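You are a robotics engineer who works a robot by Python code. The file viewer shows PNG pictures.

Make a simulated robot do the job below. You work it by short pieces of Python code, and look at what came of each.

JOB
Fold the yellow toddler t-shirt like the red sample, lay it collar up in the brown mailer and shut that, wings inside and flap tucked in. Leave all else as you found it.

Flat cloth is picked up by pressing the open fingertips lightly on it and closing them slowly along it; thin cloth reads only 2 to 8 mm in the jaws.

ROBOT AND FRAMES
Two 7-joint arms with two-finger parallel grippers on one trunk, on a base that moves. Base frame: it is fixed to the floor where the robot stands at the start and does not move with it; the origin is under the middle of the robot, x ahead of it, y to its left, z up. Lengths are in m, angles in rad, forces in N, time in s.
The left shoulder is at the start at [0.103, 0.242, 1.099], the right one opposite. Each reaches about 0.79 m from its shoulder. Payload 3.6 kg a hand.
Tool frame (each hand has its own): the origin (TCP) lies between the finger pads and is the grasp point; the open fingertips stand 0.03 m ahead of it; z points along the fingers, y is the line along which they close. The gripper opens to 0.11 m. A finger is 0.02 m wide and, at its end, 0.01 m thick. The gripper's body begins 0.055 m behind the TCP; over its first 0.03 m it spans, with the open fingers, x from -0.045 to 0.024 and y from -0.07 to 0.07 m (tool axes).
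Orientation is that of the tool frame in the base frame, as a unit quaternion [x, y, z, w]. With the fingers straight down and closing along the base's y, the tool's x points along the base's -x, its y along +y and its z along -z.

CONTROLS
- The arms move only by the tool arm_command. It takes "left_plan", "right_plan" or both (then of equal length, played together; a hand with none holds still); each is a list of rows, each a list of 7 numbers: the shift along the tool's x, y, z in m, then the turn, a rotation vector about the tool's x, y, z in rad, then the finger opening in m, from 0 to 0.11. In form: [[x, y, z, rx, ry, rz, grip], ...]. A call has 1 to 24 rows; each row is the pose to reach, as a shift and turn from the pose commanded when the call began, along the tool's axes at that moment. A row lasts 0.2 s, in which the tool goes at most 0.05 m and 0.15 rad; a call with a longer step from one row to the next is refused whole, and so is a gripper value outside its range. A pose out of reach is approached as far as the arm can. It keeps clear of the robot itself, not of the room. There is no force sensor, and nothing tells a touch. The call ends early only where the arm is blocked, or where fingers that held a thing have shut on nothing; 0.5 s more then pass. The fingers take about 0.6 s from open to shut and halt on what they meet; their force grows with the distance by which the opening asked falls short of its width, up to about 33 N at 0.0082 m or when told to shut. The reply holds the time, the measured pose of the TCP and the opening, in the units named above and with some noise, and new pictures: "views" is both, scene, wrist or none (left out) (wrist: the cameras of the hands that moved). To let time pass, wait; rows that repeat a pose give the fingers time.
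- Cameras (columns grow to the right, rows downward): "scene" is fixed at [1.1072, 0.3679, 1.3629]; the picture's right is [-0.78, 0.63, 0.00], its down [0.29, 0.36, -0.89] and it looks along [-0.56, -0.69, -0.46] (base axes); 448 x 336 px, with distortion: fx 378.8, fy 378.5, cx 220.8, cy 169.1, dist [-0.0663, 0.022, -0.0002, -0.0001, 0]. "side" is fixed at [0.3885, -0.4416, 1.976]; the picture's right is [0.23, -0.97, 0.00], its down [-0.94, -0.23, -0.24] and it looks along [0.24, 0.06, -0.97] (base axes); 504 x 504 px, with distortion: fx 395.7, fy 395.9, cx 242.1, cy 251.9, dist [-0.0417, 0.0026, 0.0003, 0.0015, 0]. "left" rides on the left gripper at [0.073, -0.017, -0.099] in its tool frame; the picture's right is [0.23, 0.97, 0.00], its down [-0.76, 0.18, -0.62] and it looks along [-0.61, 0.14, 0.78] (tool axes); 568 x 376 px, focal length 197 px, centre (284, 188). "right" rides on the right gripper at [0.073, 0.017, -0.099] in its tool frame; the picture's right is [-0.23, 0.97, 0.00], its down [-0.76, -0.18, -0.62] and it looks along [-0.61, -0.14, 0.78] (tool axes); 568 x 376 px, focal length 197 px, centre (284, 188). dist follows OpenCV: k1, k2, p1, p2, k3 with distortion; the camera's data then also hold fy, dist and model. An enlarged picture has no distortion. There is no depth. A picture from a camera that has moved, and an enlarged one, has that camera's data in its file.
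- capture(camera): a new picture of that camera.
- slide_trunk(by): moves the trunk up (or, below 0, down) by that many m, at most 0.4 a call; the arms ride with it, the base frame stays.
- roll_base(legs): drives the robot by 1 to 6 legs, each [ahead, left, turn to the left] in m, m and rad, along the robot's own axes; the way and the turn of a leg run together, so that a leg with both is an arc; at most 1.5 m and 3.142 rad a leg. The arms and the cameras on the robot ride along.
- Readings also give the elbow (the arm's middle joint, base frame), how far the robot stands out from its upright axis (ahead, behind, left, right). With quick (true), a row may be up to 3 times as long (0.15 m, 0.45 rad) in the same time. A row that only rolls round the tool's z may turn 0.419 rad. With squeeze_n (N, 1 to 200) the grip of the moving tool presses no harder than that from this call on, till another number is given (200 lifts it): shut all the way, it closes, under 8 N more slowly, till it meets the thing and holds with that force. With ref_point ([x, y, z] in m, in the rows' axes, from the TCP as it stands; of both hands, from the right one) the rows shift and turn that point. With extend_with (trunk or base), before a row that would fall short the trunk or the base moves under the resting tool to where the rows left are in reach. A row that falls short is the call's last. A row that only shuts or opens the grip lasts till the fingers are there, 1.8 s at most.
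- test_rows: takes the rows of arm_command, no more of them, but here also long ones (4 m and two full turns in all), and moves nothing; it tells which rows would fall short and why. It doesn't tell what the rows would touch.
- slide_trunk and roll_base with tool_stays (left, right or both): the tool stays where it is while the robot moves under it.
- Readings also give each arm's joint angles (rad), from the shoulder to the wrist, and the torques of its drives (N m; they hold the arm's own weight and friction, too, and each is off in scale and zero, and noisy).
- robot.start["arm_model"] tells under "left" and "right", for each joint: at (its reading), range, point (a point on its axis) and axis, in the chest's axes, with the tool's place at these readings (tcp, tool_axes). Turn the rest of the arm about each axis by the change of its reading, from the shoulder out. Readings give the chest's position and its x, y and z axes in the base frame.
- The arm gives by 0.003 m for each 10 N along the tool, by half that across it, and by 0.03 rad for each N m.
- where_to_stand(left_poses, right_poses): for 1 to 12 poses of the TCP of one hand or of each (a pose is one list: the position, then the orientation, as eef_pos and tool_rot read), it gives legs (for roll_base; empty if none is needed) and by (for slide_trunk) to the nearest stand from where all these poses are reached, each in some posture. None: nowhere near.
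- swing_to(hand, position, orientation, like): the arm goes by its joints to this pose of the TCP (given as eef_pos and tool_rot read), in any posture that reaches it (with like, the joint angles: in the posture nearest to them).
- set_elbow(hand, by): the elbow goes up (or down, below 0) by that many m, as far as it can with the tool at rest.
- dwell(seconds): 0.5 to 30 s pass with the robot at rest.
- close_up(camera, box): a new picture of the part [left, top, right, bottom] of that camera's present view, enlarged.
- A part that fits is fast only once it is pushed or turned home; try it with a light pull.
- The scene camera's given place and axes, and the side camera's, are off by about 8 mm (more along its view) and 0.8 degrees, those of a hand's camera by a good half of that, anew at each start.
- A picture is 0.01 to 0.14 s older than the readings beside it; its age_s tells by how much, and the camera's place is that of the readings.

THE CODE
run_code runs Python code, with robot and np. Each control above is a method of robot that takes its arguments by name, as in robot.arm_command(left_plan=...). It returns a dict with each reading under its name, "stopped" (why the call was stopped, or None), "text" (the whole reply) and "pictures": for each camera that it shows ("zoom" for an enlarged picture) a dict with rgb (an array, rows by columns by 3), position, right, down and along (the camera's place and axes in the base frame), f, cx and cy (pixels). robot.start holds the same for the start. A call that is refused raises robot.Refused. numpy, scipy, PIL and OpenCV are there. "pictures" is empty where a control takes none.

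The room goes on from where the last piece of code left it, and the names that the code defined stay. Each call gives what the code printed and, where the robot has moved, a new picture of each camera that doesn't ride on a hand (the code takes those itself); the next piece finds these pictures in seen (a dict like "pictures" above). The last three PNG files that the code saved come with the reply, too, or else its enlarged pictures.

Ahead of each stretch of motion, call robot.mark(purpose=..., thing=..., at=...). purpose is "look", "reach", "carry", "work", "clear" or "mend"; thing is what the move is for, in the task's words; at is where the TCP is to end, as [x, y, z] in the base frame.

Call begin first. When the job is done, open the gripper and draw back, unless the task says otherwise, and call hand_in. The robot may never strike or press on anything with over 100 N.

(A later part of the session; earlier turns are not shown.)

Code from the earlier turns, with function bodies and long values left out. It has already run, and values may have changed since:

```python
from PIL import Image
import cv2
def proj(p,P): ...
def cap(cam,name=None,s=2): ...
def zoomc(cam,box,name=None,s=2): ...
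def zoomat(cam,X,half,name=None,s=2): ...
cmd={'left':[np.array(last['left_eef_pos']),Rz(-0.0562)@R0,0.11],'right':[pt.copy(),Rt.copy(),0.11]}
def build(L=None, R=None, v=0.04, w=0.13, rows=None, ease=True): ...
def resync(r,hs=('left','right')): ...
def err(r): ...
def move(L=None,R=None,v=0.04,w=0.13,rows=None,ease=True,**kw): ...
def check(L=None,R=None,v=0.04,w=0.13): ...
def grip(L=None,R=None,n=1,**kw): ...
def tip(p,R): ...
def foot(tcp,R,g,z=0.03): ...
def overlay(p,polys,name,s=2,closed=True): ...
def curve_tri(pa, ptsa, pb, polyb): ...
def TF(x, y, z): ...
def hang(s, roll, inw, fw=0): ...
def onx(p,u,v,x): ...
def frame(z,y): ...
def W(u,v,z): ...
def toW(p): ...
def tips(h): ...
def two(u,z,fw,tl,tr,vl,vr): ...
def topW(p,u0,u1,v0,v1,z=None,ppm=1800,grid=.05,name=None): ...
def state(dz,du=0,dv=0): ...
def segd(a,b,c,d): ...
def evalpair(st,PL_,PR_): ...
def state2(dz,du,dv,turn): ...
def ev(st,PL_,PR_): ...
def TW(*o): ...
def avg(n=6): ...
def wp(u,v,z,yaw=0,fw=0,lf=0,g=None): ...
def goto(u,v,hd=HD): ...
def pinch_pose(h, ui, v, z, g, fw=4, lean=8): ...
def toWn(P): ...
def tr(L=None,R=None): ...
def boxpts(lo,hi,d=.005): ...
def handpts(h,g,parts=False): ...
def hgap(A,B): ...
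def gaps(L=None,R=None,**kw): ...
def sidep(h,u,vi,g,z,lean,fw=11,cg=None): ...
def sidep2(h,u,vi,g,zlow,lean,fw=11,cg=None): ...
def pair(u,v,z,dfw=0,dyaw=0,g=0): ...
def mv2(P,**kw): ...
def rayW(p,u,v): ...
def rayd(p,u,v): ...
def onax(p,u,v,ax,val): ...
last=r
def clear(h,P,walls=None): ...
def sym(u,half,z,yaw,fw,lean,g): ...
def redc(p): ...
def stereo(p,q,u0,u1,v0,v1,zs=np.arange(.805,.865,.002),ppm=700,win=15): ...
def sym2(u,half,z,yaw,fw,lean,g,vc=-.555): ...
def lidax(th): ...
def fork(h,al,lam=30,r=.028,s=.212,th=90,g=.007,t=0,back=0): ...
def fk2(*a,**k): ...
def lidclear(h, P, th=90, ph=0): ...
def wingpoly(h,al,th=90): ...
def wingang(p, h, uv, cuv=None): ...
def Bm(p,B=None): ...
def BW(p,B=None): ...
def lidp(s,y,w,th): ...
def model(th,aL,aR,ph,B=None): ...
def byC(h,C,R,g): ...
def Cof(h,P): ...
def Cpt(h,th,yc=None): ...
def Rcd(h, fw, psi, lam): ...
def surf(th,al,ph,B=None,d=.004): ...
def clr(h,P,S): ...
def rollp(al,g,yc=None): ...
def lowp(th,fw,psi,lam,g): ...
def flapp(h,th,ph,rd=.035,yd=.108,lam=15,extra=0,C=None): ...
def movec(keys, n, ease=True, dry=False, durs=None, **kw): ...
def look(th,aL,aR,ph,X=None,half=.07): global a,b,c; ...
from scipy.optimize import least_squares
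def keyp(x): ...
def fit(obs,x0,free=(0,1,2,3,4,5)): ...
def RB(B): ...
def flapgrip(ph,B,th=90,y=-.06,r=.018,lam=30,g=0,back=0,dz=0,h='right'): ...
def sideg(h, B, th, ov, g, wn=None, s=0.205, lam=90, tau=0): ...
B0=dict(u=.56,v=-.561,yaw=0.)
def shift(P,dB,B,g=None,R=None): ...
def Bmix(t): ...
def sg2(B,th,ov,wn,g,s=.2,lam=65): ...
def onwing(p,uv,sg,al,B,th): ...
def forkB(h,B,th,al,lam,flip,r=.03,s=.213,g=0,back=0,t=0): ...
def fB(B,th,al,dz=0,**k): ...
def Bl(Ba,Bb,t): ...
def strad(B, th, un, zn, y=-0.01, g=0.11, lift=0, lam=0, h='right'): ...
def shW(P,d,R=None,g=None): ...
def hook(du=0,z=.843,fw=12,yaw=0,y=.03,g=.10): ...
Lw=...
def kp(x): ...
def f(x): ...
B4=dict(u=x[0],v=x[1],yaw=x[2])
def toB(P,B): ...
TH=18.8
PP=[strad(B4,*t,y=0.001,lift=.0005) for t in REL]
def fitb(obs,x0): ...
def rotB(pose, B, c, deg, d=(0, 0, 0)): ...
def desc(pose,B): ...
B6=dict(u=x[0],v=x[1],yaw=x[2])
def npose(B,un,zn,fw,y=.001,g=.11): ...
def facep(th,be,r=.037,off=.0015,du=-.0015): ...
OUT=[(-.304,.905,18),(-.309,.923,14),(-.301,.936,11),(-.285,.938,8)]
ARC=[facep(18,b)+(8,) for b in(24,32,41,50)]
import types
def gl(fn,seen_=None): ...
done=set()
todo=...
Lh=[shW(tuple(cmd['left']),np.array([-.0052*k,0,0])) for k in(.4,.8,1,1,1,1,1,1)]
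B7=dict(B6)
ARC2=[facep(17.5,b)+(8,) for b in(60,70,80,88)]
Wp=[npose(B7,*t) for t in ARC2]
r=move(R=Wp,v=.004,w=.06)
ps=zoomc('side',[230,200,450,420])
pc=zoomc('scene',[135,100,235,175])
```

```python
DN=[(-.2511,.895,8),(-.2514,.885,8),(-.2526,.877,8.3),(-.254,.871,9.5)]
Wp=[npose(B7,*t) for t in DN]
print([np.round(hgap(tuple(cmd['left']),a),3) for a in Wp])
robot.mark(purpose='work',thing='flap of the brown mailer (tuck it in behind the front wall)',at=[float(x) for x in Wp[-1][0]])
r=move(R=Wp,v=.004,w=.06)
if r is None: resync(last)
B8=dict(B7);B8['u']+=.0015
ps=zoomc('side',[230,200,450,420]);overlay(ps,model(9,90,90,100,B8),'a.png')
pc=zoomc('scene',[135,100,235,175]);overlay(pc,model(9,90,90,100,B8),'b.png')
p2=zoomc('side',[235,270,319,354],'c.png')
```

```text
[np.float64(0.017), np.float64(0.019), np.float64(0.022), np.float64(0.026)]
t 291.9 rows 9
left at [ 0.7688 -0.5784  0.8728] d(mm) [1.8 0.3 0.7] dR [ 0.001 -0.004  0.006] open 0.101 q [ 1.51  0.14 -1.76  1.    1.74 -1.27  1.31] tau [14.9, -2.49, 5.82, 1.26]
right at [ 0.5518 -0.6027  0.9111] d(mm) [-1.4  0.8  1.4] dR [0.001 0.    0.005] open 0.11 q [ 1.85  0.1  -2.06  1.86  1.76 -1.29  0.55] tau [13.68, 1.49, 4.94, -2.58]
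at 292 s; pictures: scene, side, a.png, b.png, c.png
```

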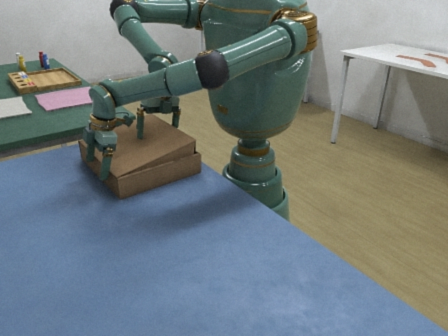

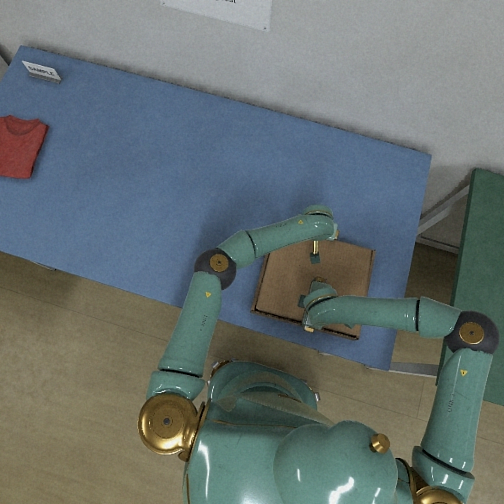

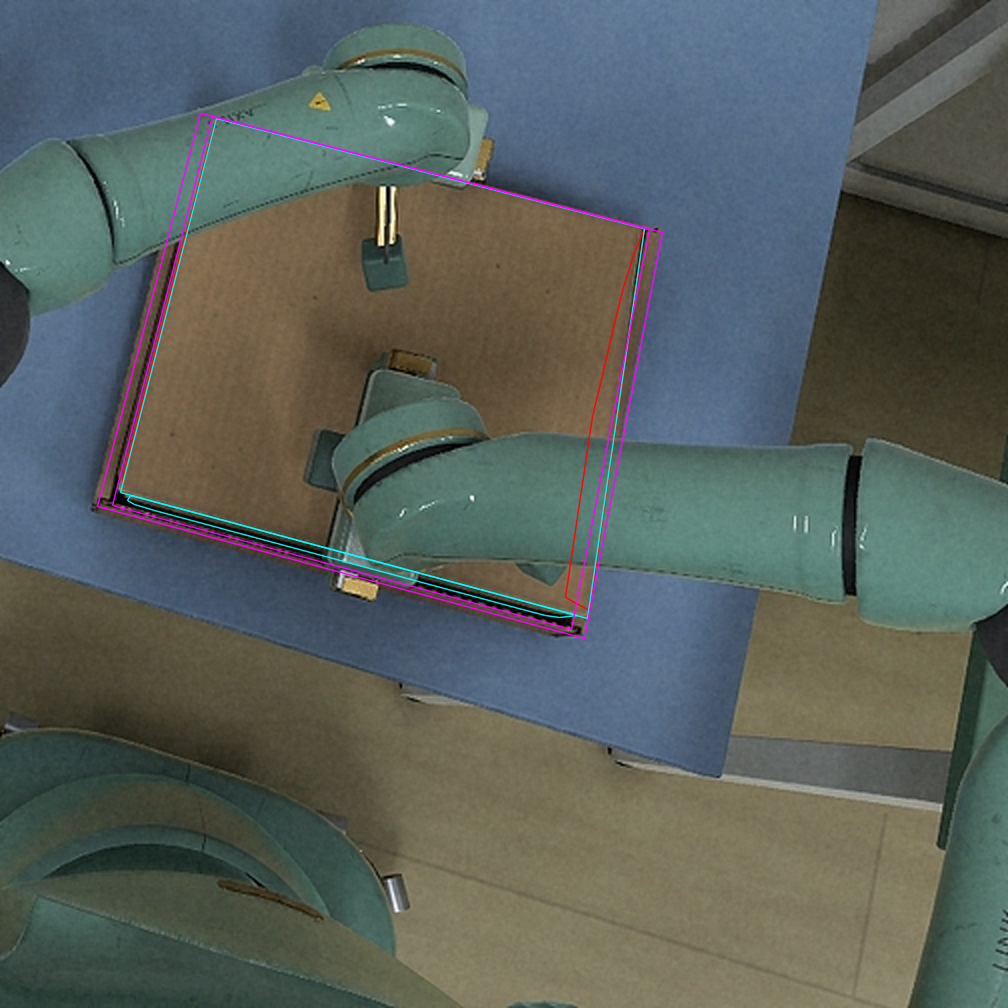

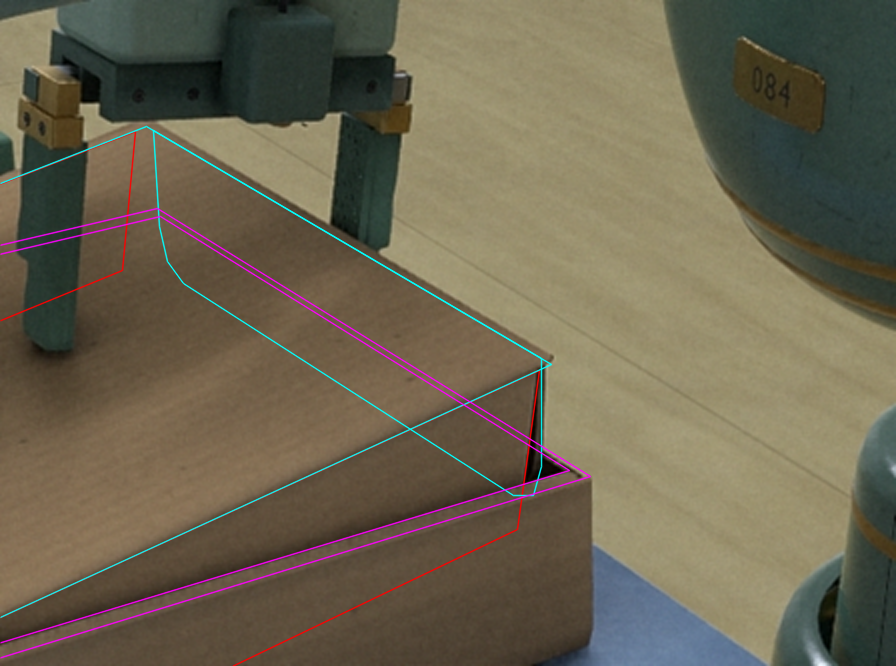

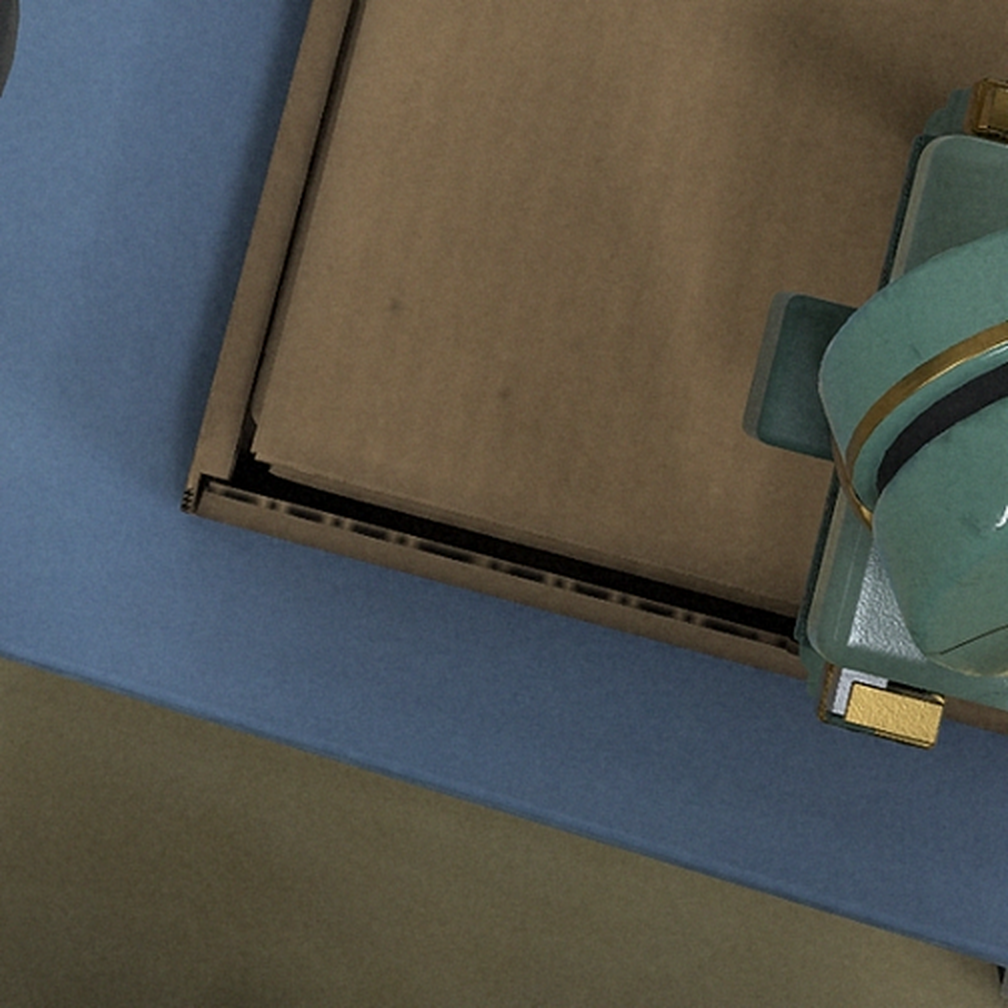

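```python
B9=dict(B7);B9['u']+=.0005
def press(th,s=.243,g=.02,fw=1,dz=0):
    q=lidp(s,0,-.0015,th);return npose(B9,q[0],q[2]+dz,fw,g=g)
Wp=[npose(B9,-.264,.8745,10),npose(B9,-.274,.890,9,g=.10),npose(B9,-.270,.916,5,g=.06),press(9.4,dz=.012,fw=2,g=.024),press(9.4),press(6),press(3),press(0,fw=0),press(0,fw=0,dz=-.0012)]
for w in Wp: print(desc(w,B9),w[2])
out=build(R=Wp,v=[.006,.012,.014,.011,.007,.007,.006,.004,.002],w=.06)
for w in out['right']: print(desc(w,B9),round(w[2],3))
print(tr(R=Wp))
```

```text
('near', array([-0.264 ,  0.8745]), 'far', array([-0.1557,  0.8936]), 'fw', 10.0) 0.11
('near', array([-0.274,  0.89 ]), 'far', array([-0.1752,  0.9056]), 'fw', 9.0) 0.1
('near', array([-0.27 ,  0.916]), 'far', array([-0.2102,  0.9212]), 'fw', 5.0) 0.06
('near', array([-0.2394,  0.9162]), 'far', array([-0.2155,  0.917 ]), 'fw', 2.0) 0.024
('near', array([-0.2394,  0.9042]), 'far', array([-0.2195,  0.9045]), 'fw', 1.0) 0.02
('near', array([-0.2415,  0.8899]), 'far', array([-0.2215,  0.8902]), 'fw', 1.0) 0.02
('near', array([-0.2425,  0.8772]), 'far', array([-0.2226,  0.8776]), 'fw', 1.0) 0.02
('near', array([-0.243 ,  0.8645]), 'far', array([-0.223 ,  0.8645]), 'fw', 0.0) 0.02
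('near', array([-0.243 ,  0.8633]), 'far', array([-0.223 ,  0.8633]), 'fw', 0.0) 0.02
('near', array([-0.2576,  0.8715]), 'far', array([-0.1491,  0.8901]), 'fw', 9.7) 0.11
('near', array([-0.2619,  0.8734]), 'far', array([-0.1535,  0.8924]), 'fw', 9.9) 0.11
('near', array([-0.2668,  0.8781]), 'far', array([-0.1615,  0.8961]), 'fw', 9.7) 0.107
('near', array([-0.2729,  0.8879]), 'far', array([-0.173 ,  0.9039]), 'fw', 9.1) 0.101
('near', array([-0.2739,  0.9042]), 'far', array([-0.1928,  0.9144]), 'fw', 7.2) 0.082
('near', array([-0.2685,  0.9162]), 'far', array([-0.2115,  0.921 ]), 'fw', 4.8) 0.057
('near', array([-0.2407,  0.9163]), 'far', array([-0.2144,  0.9173]), 'fw', 2.2) 0.026
('near', array([-0.2393,  0.9098]), 'far', array([-0.2177,  0.9103]), 'fw', 1.4) 0.022
('near', array([-0.2399,  0.9011]), 'far', array([-0.2199,  0.9014]), 'fw', 1.0) 0.02
('near', array([-0.2411,  0.8931]), 'far', array([-0.2211,  0.8934]), 'fw', 1.0) 0.02
('near', array([-0.2419,  0.8858]), 'far', array([-0.2219,  0.8862]), 'fw', 1.0) 0.02
('near', array([-0.2425,  0.8794]), 'far', array([-0.2225,  0.8797]), 'fw', 1.0) 0.02
('near', array([-0.2426,  0.8744]), 'far', array([-0.2226,  0.8747]), 'fw', 0.8) 0.02
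('near', array([-0.2427,  0.8702]), 'far', array([-0.2227,  0.8704]), 'fw', 0.5) 0.02
('near', array([-0.2428,  0.867 ]), 'far', array([-0.2228,  0.8671]), 'fw', 0.3) 0.02
('near', array([-0.2429,  0.8647]), 'far', array([-0.2229,  0.8647]), 'fw', 0.0) 0.02
('near', array([-0.243 ,  0.8633]), 'far', array([-0.223 ,  0.8633]), 'fw', 0.0) 0.02
every row is in reach
at 292 s; pictures: scene, side
```

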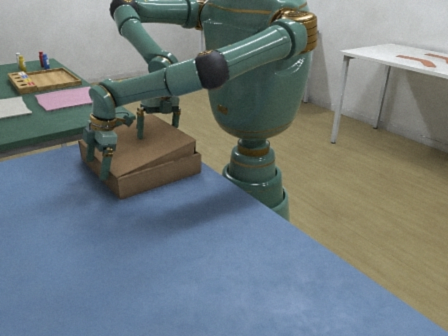

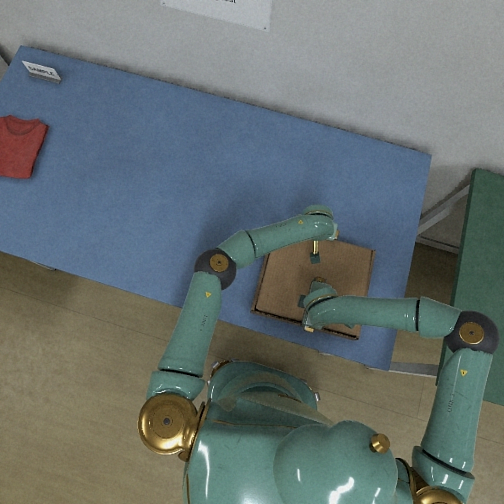

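```python
Wp=[npose(B9,-.264,.8745,10),npose(B9,-.274,.892,9,g=.11),npose(B9,-.273,.918,5,g=.078),press(9.4,dz=.013,fw=2,g=.026),press(9.4),press(6),press(3),press(0,fw=0),press(0,fw=0,dz=-.001)]
robot.mark(purpose='work',thing='lid of the brown mailer (press it flush)',at=[float(x) for x in Wp[-1][0]])
r=move(R=Wp,v=[.006,.012,.012,.009,.007,.007,.006,.004,.002],w=.06)
if r is None: resync(last)
ps=zoomc('side',[230,200,450,420],'a.png')
pc=zoomc('scene',[70,100,220,212],'b.png')
p2=zoomc('scene',[150,120,215,168.7],'c.png')
```

```text
t 295.4 rows 17
left at [ 0.767  -0.5791  0.8727] d(mm) [-0.  -0.4  0.6] dR [-0.     0.     0.002] open 0.101 q [ 1.51  0.15 -1.76  1.    1.74 -1.27  1.31] tau [16.76, -1.5, 5.78, -0.21]
right at [ 0.5252 -0.602   0.8955] d(mm) [-0.2  0.6  2. ] dR [ 0.003 -0.009  0.007] open 0.0193 q [ 1.79  0.11 -2.05  1.83  1.88 -1.29  0.46] tau [12.03, 1.29, 4.6, -0.16]
at 295 s; pictures: scene, side, a.png, b.png, c.png
```

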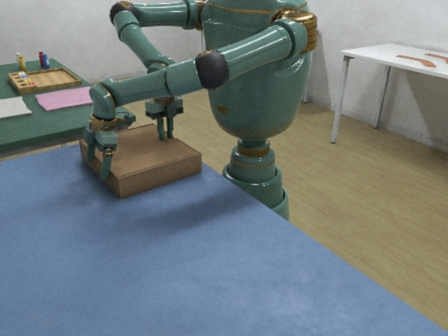

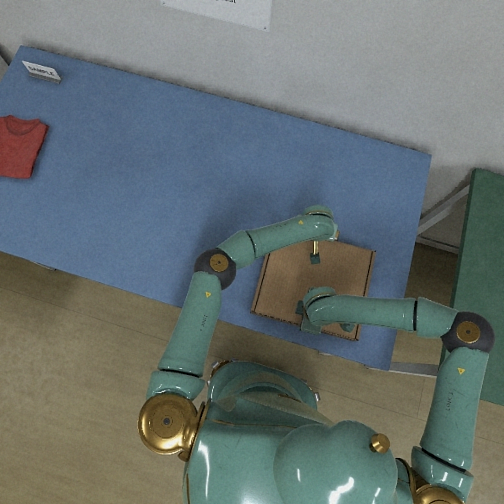

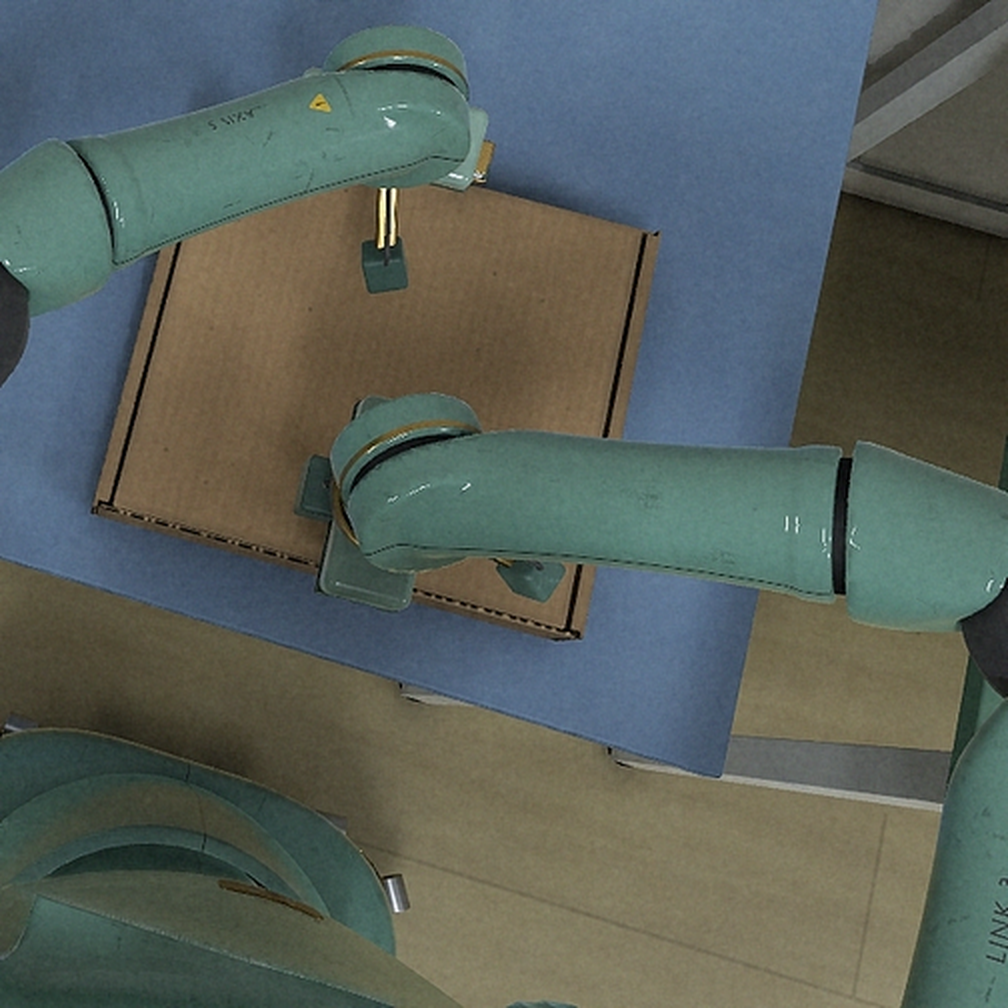

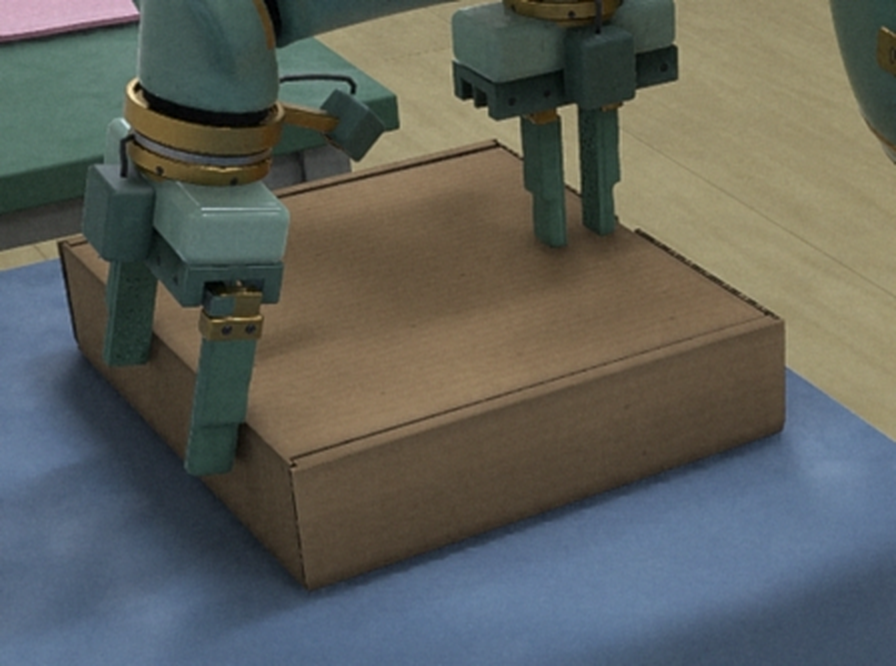

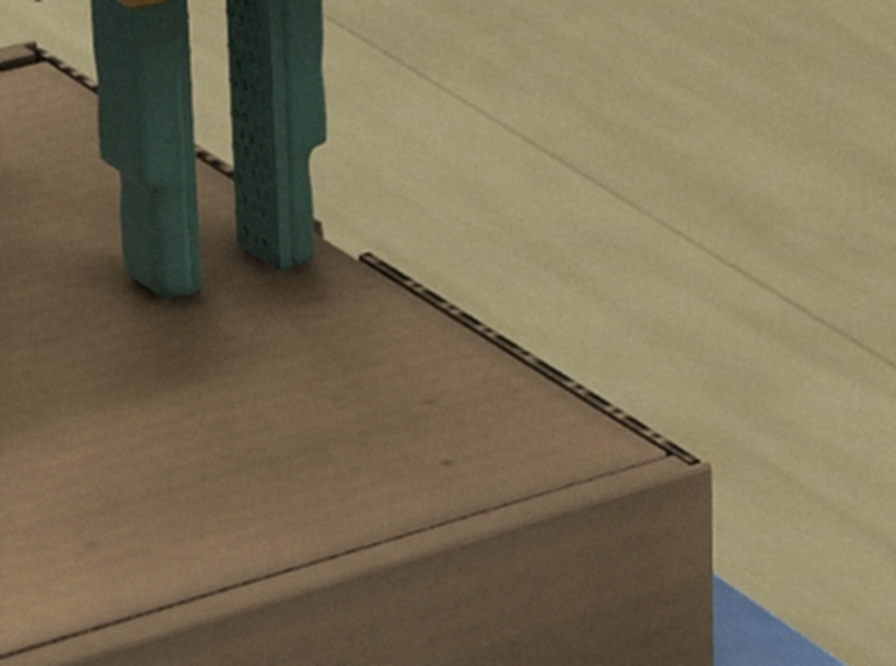

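```python
Lc=tuple(cmd['left']);Rc=tuple(cmd['right'])
def sg_(Pp,d,g): q=shW(Pp,np.array(d));return (q[0],q[1],g)
Lcl=[sg_(Lc,(.006,0,.012),.101),sg_(Lc,(.006,.03,.08),.11),sg_(Lc,(-.02,.15,.13),.11),sg_(Lc,(-.07,.30,.14),.11)]
Rcl=[sg_(Rc,(0,0,.012),.02),sg_(Rc,(0,-.02,.07),.05),sg_(Rc,(.01,-.08,.13),.11),sg_(Rc,(.02,-.17,.16),.11)]
print(tr(L=Lcl,R=Rcl));print([np.round(hgap(a,b),3) for a,b in zip(Lcl,Rcl)],toW(Lcl[-1][0]),toW(Rcl[-1][0]))
```

```text
every row is in reach
[np.float64(0.049), np.float64(0.061), np.float64(0.204), np.float64(0.409)] [ 0.4871 -0.223   1.0121] [ 0.3372 -0.7312  1.0535]
at 295 s; pictures: scene, side
```

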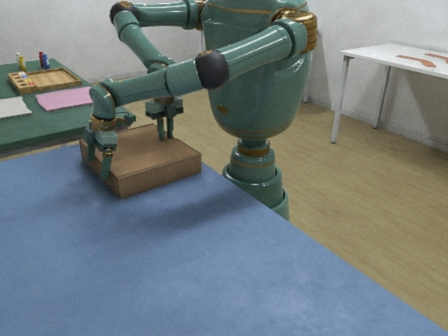

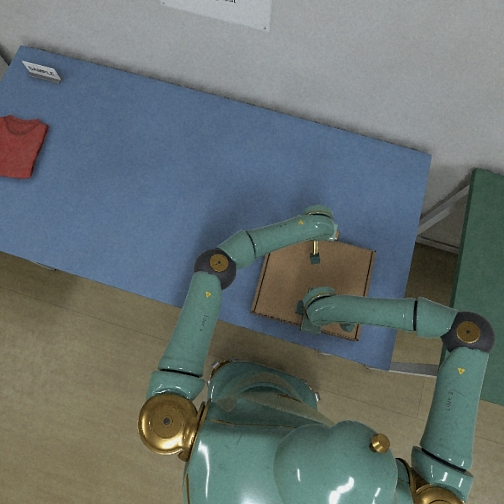

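```python
robot.mark(purpose='clear',thing='brown mailer (shut)',at=[float(x) for x in Rcl[-1][0]])
r=move(L=Lcl,R=Rcl,v=[.01,.025,.04,.04],w=.1)
if r is None: resync(last)
ps=zoomc('side',[230,200,450,420],'a.png')
pc=zoomc('scene',[70,100,220,212],'b.png')
p2=cap('right','c.png')
```

```text
t 298.5 rows 13
left at [ 0.7146 -0.2755  1.0124] d(mm) [-0.3 -0.4  0.3] dR [-0.     0.004  0.002] open 0.1098 q [ 1.76  1.07 -1.68  1.66  1.98 -1.52  1.07] tau [12.98, -1.06, 7.55, -0.68]
right at [ 0.5347 -0.7731  1.0536] d(mm) [-0.6  0.4  0.1] dR [ 0.003 -0.006  0.007] open 0.11 q [ 2.16  0.72 -1.97  2.14  2.28 -1.57  0.16] tau [11.9, -1.9, 6.06, -1.83]
at 298 s; pictures: scene, side, a.png, b.png, c.png
```

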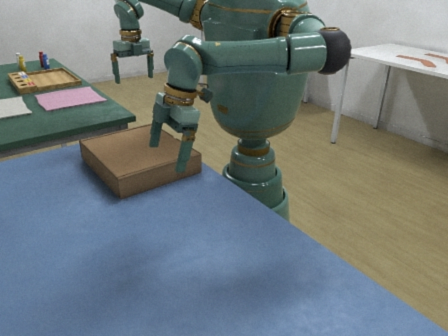

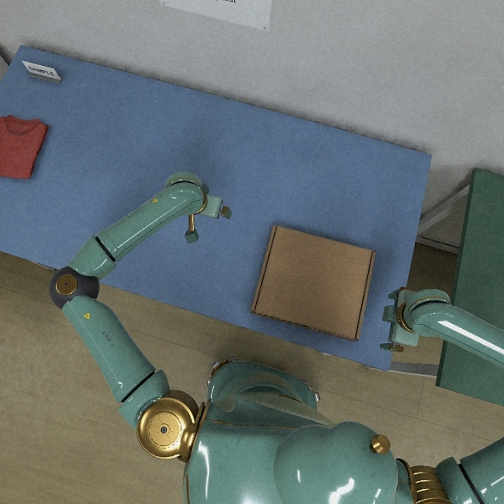

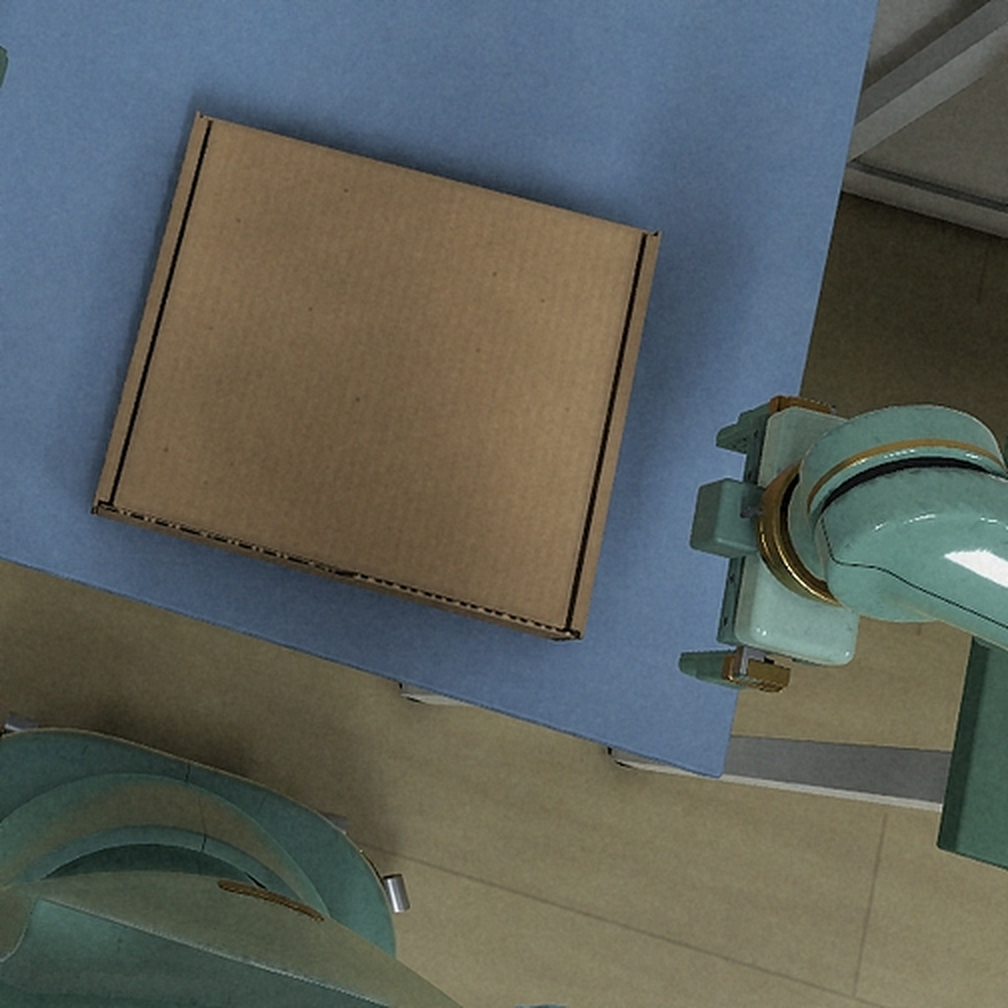

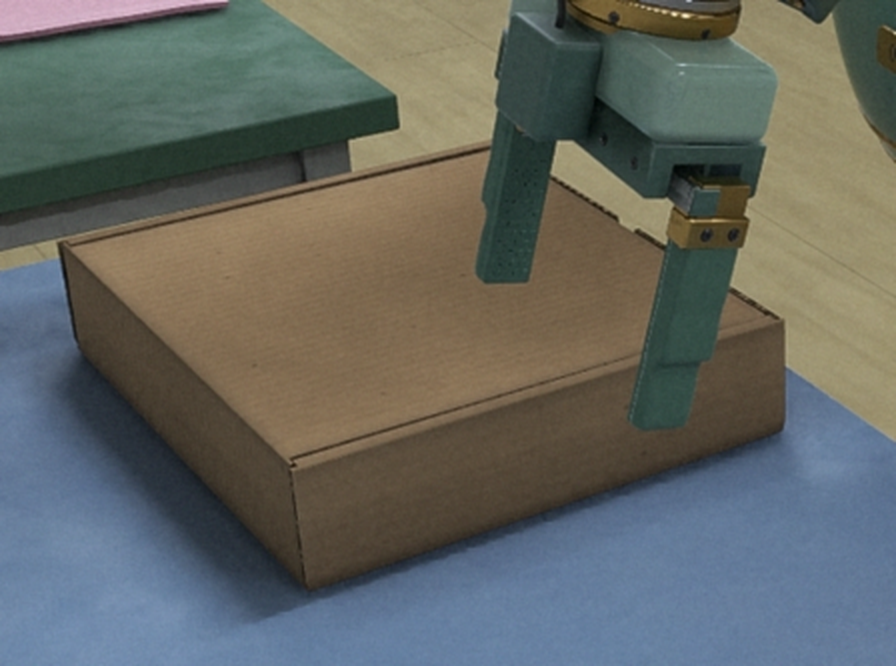

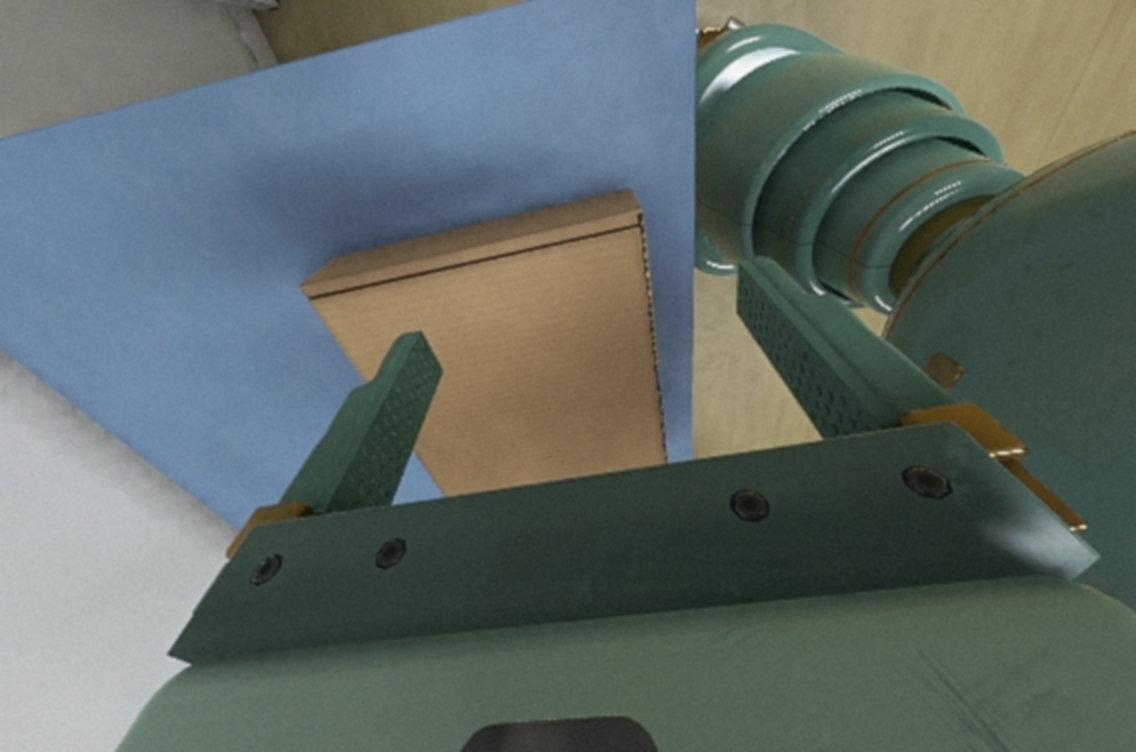

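```python
robot.dwell(seconds=4)
pc=zoomc('scene',[70,100,220,212],'b.png')
now=cap('side')
st=robot.start['pictures']['side']['rgb']
Image.fromarray(np.hstack([st,now['rgb']]).astype(np.uint8)).resize((1512,756)).save('a.png')
ps=zoomc('side',[230,200,450,420],'c.png')
ob=[('bl',(198,113)),('br',(661,232)),('fl',(91,513))]
def f3(x):
    K=kp(list(x)+[0,90,.2675]);return np.concatenate([(proj(ps,K[k])-np.array(uv)/2) for k,uv in ob])
print(least_squares(f3,[.55,-.556,1.5]).x.round(4),B0)
```

```text
[ 0.5505 -0.5548  1.4106] {'u': 0.56, 'v': -0.561, 'yaw': 0.0}
at 302 s; pictures: scene, side, b.png, a.png, c.png
```

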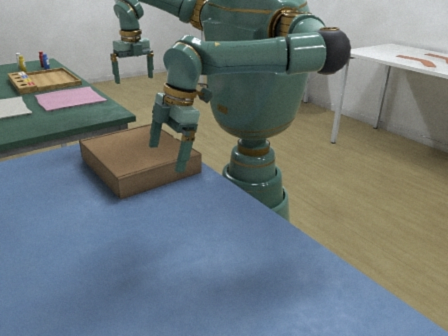

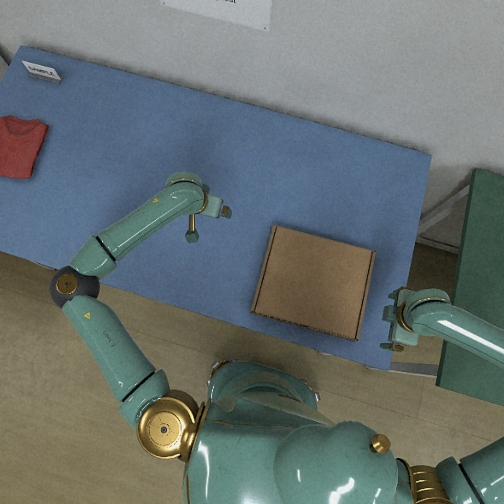

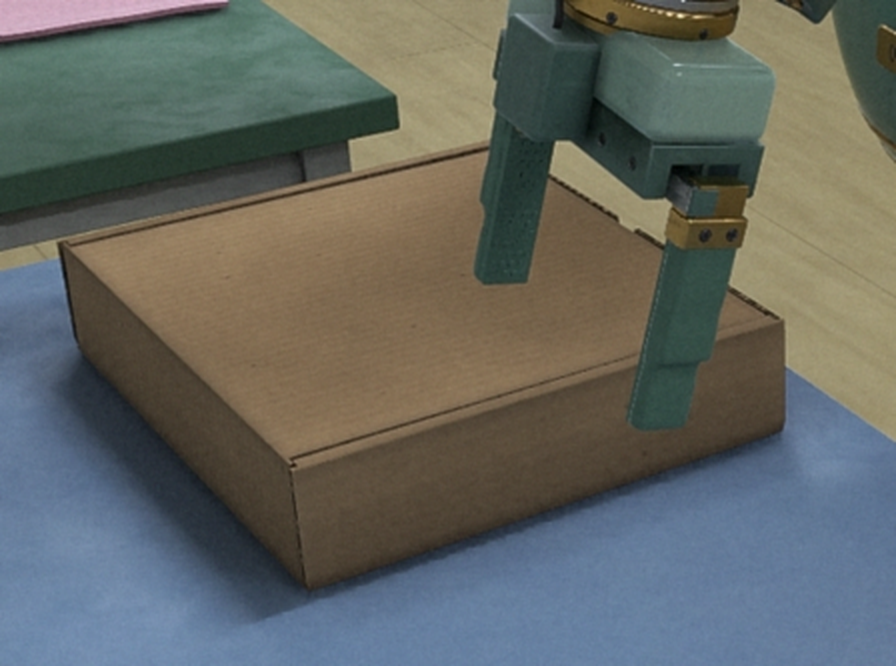

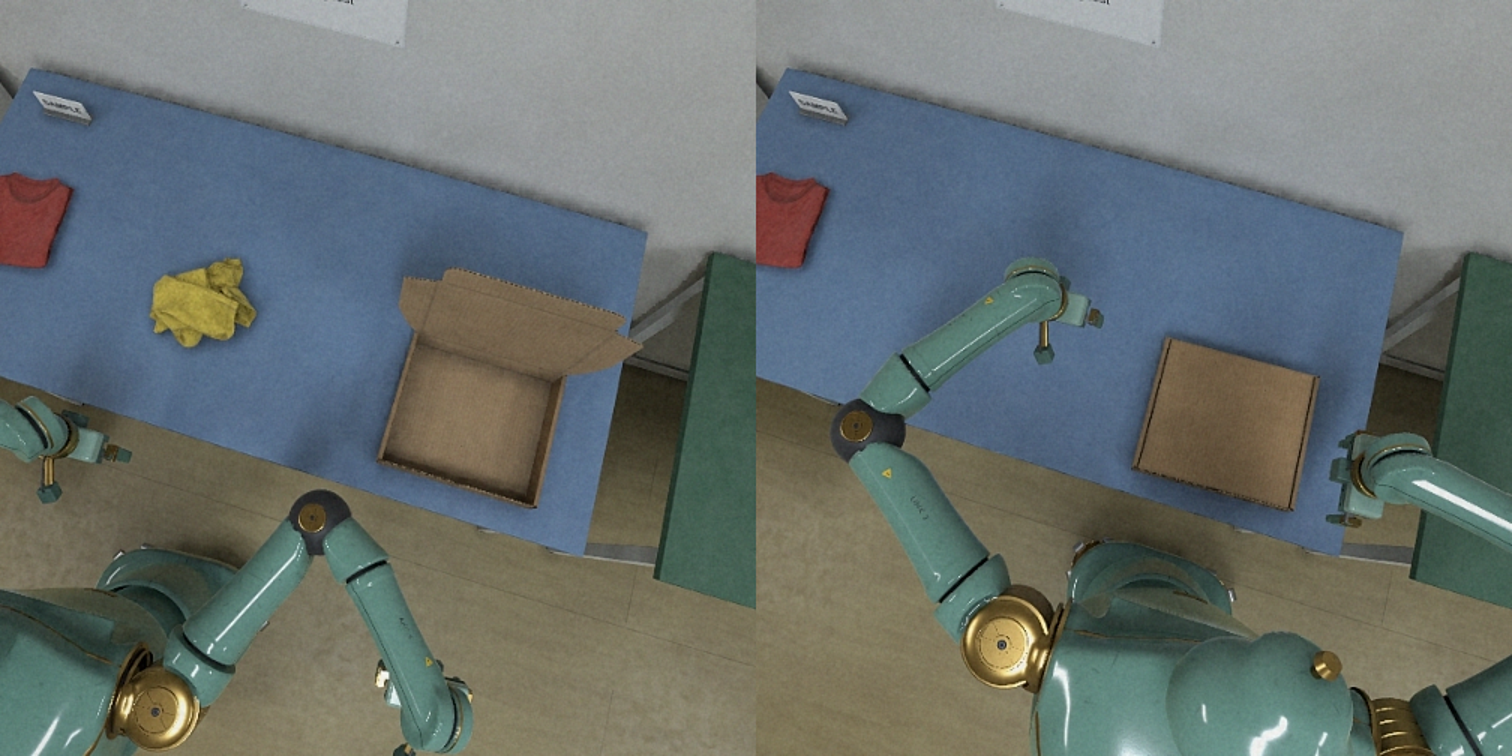

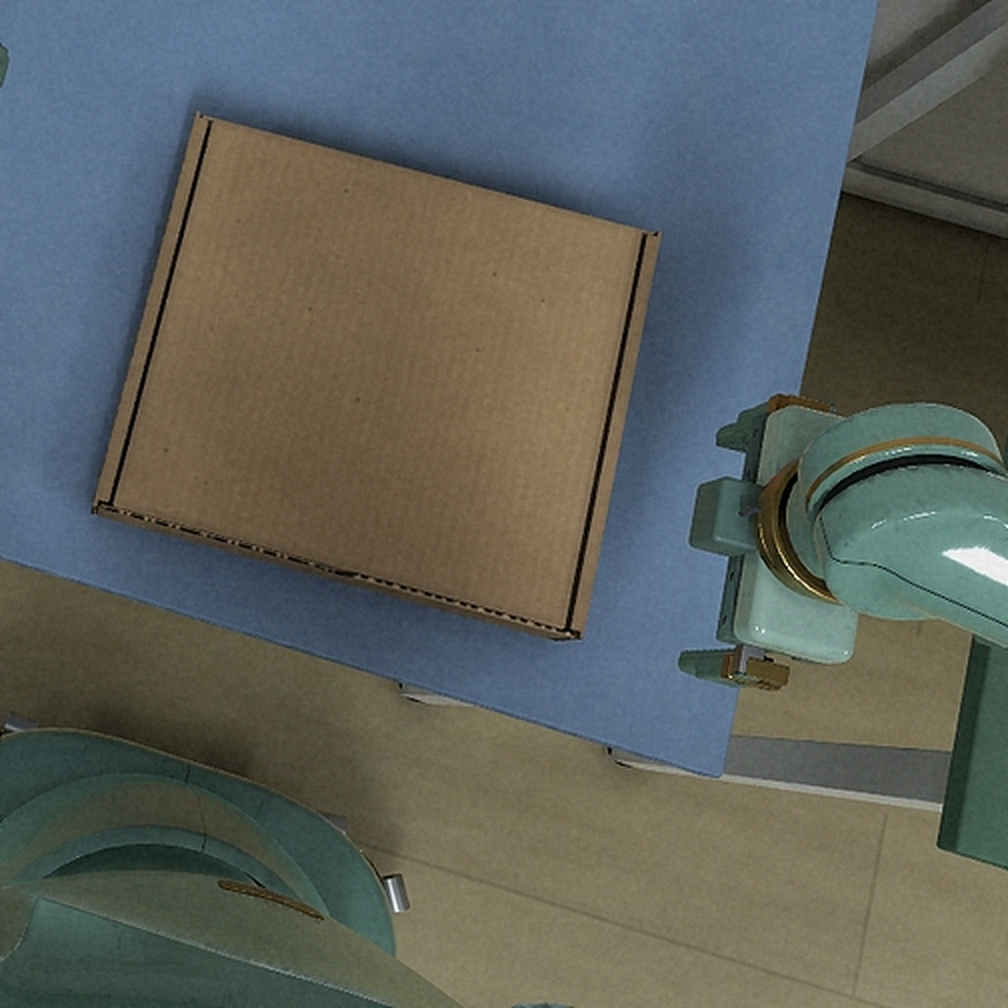

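```python
a=robot.start['pictures']['side']['rgb'][295:350,245:370].astype(np.uint8);b=now['rgb'][295:350,245:370].astype(np.uint8)
Image.fromarray(cv2.resize(np.vstack([a,b]),None,fx=8,fy=8,interpolation=cv2.INTER_CUBIC)).save('a.png')
a=robot.start['pictures']['scene']['rgb'][110:200,120:220].astype(np.uint8)
Image.fromarray(cv2.resize(a,None,fx=8,fy=8,interpolation=cv2.INTER_CUBIC)).save('b.png')
p=zoomat('side',BW([-.265,0,.86],B9),.04,'c.png')
```

```text
at 302 s; pictures: a.png, b.png, c.png
```

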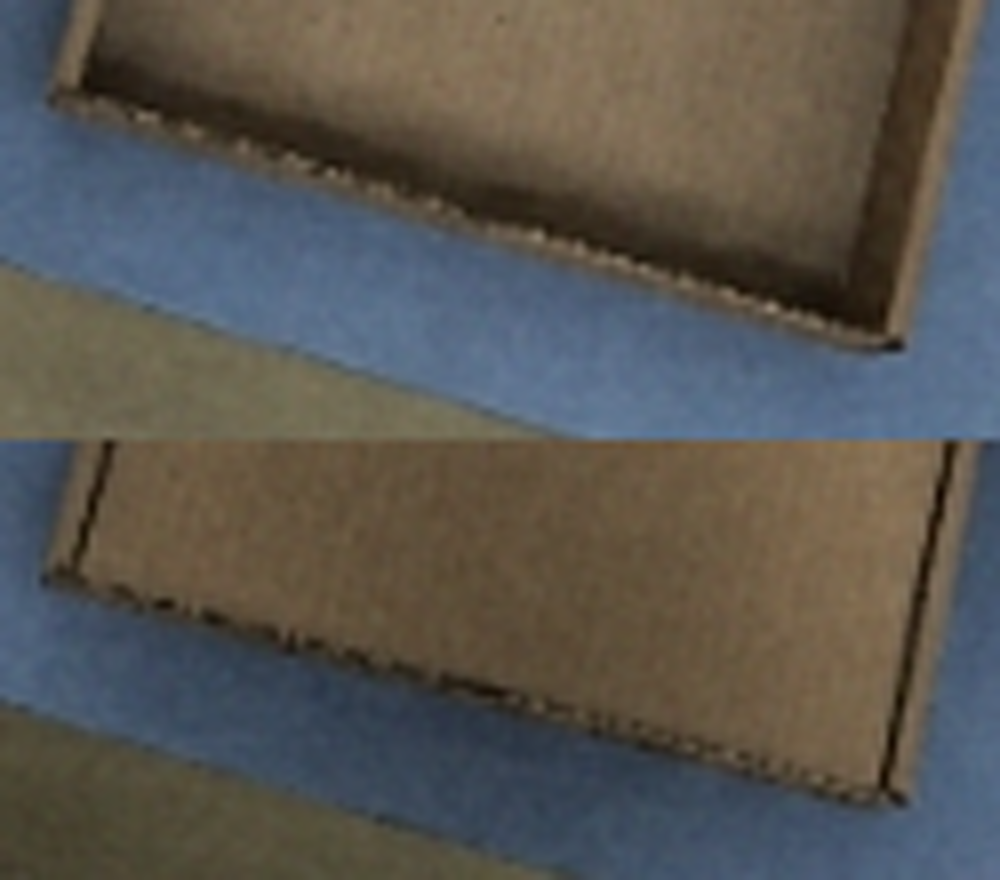

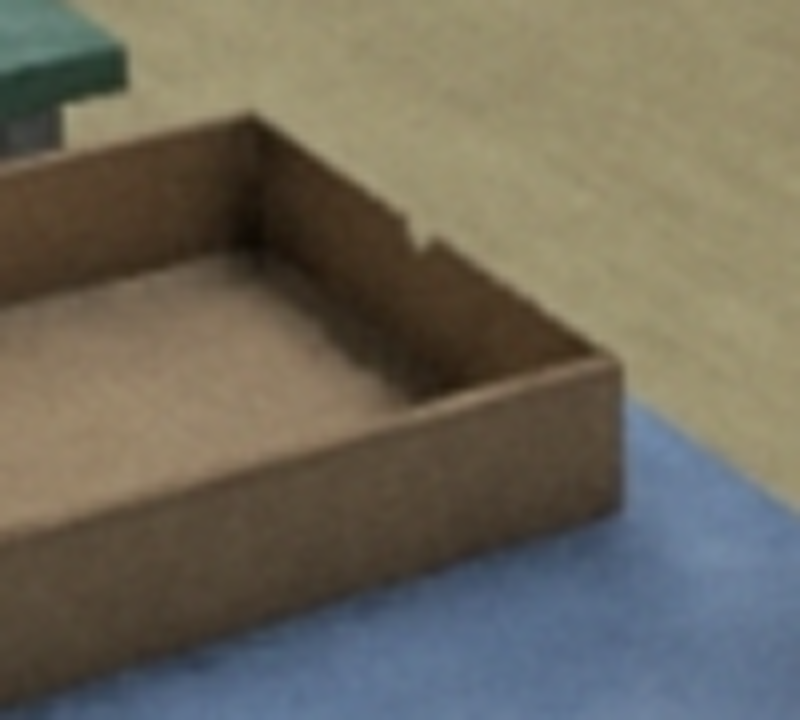

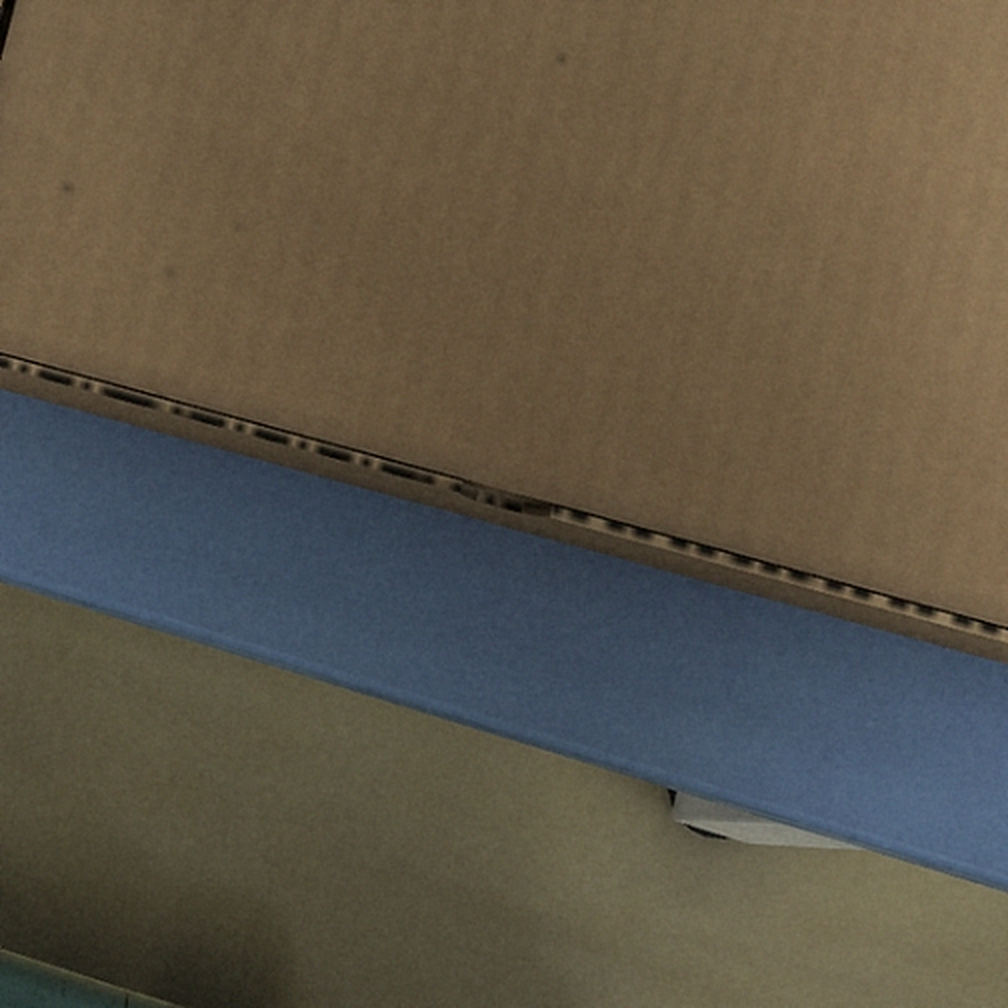

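Request:
hand_in()

```text
Handed in.
```

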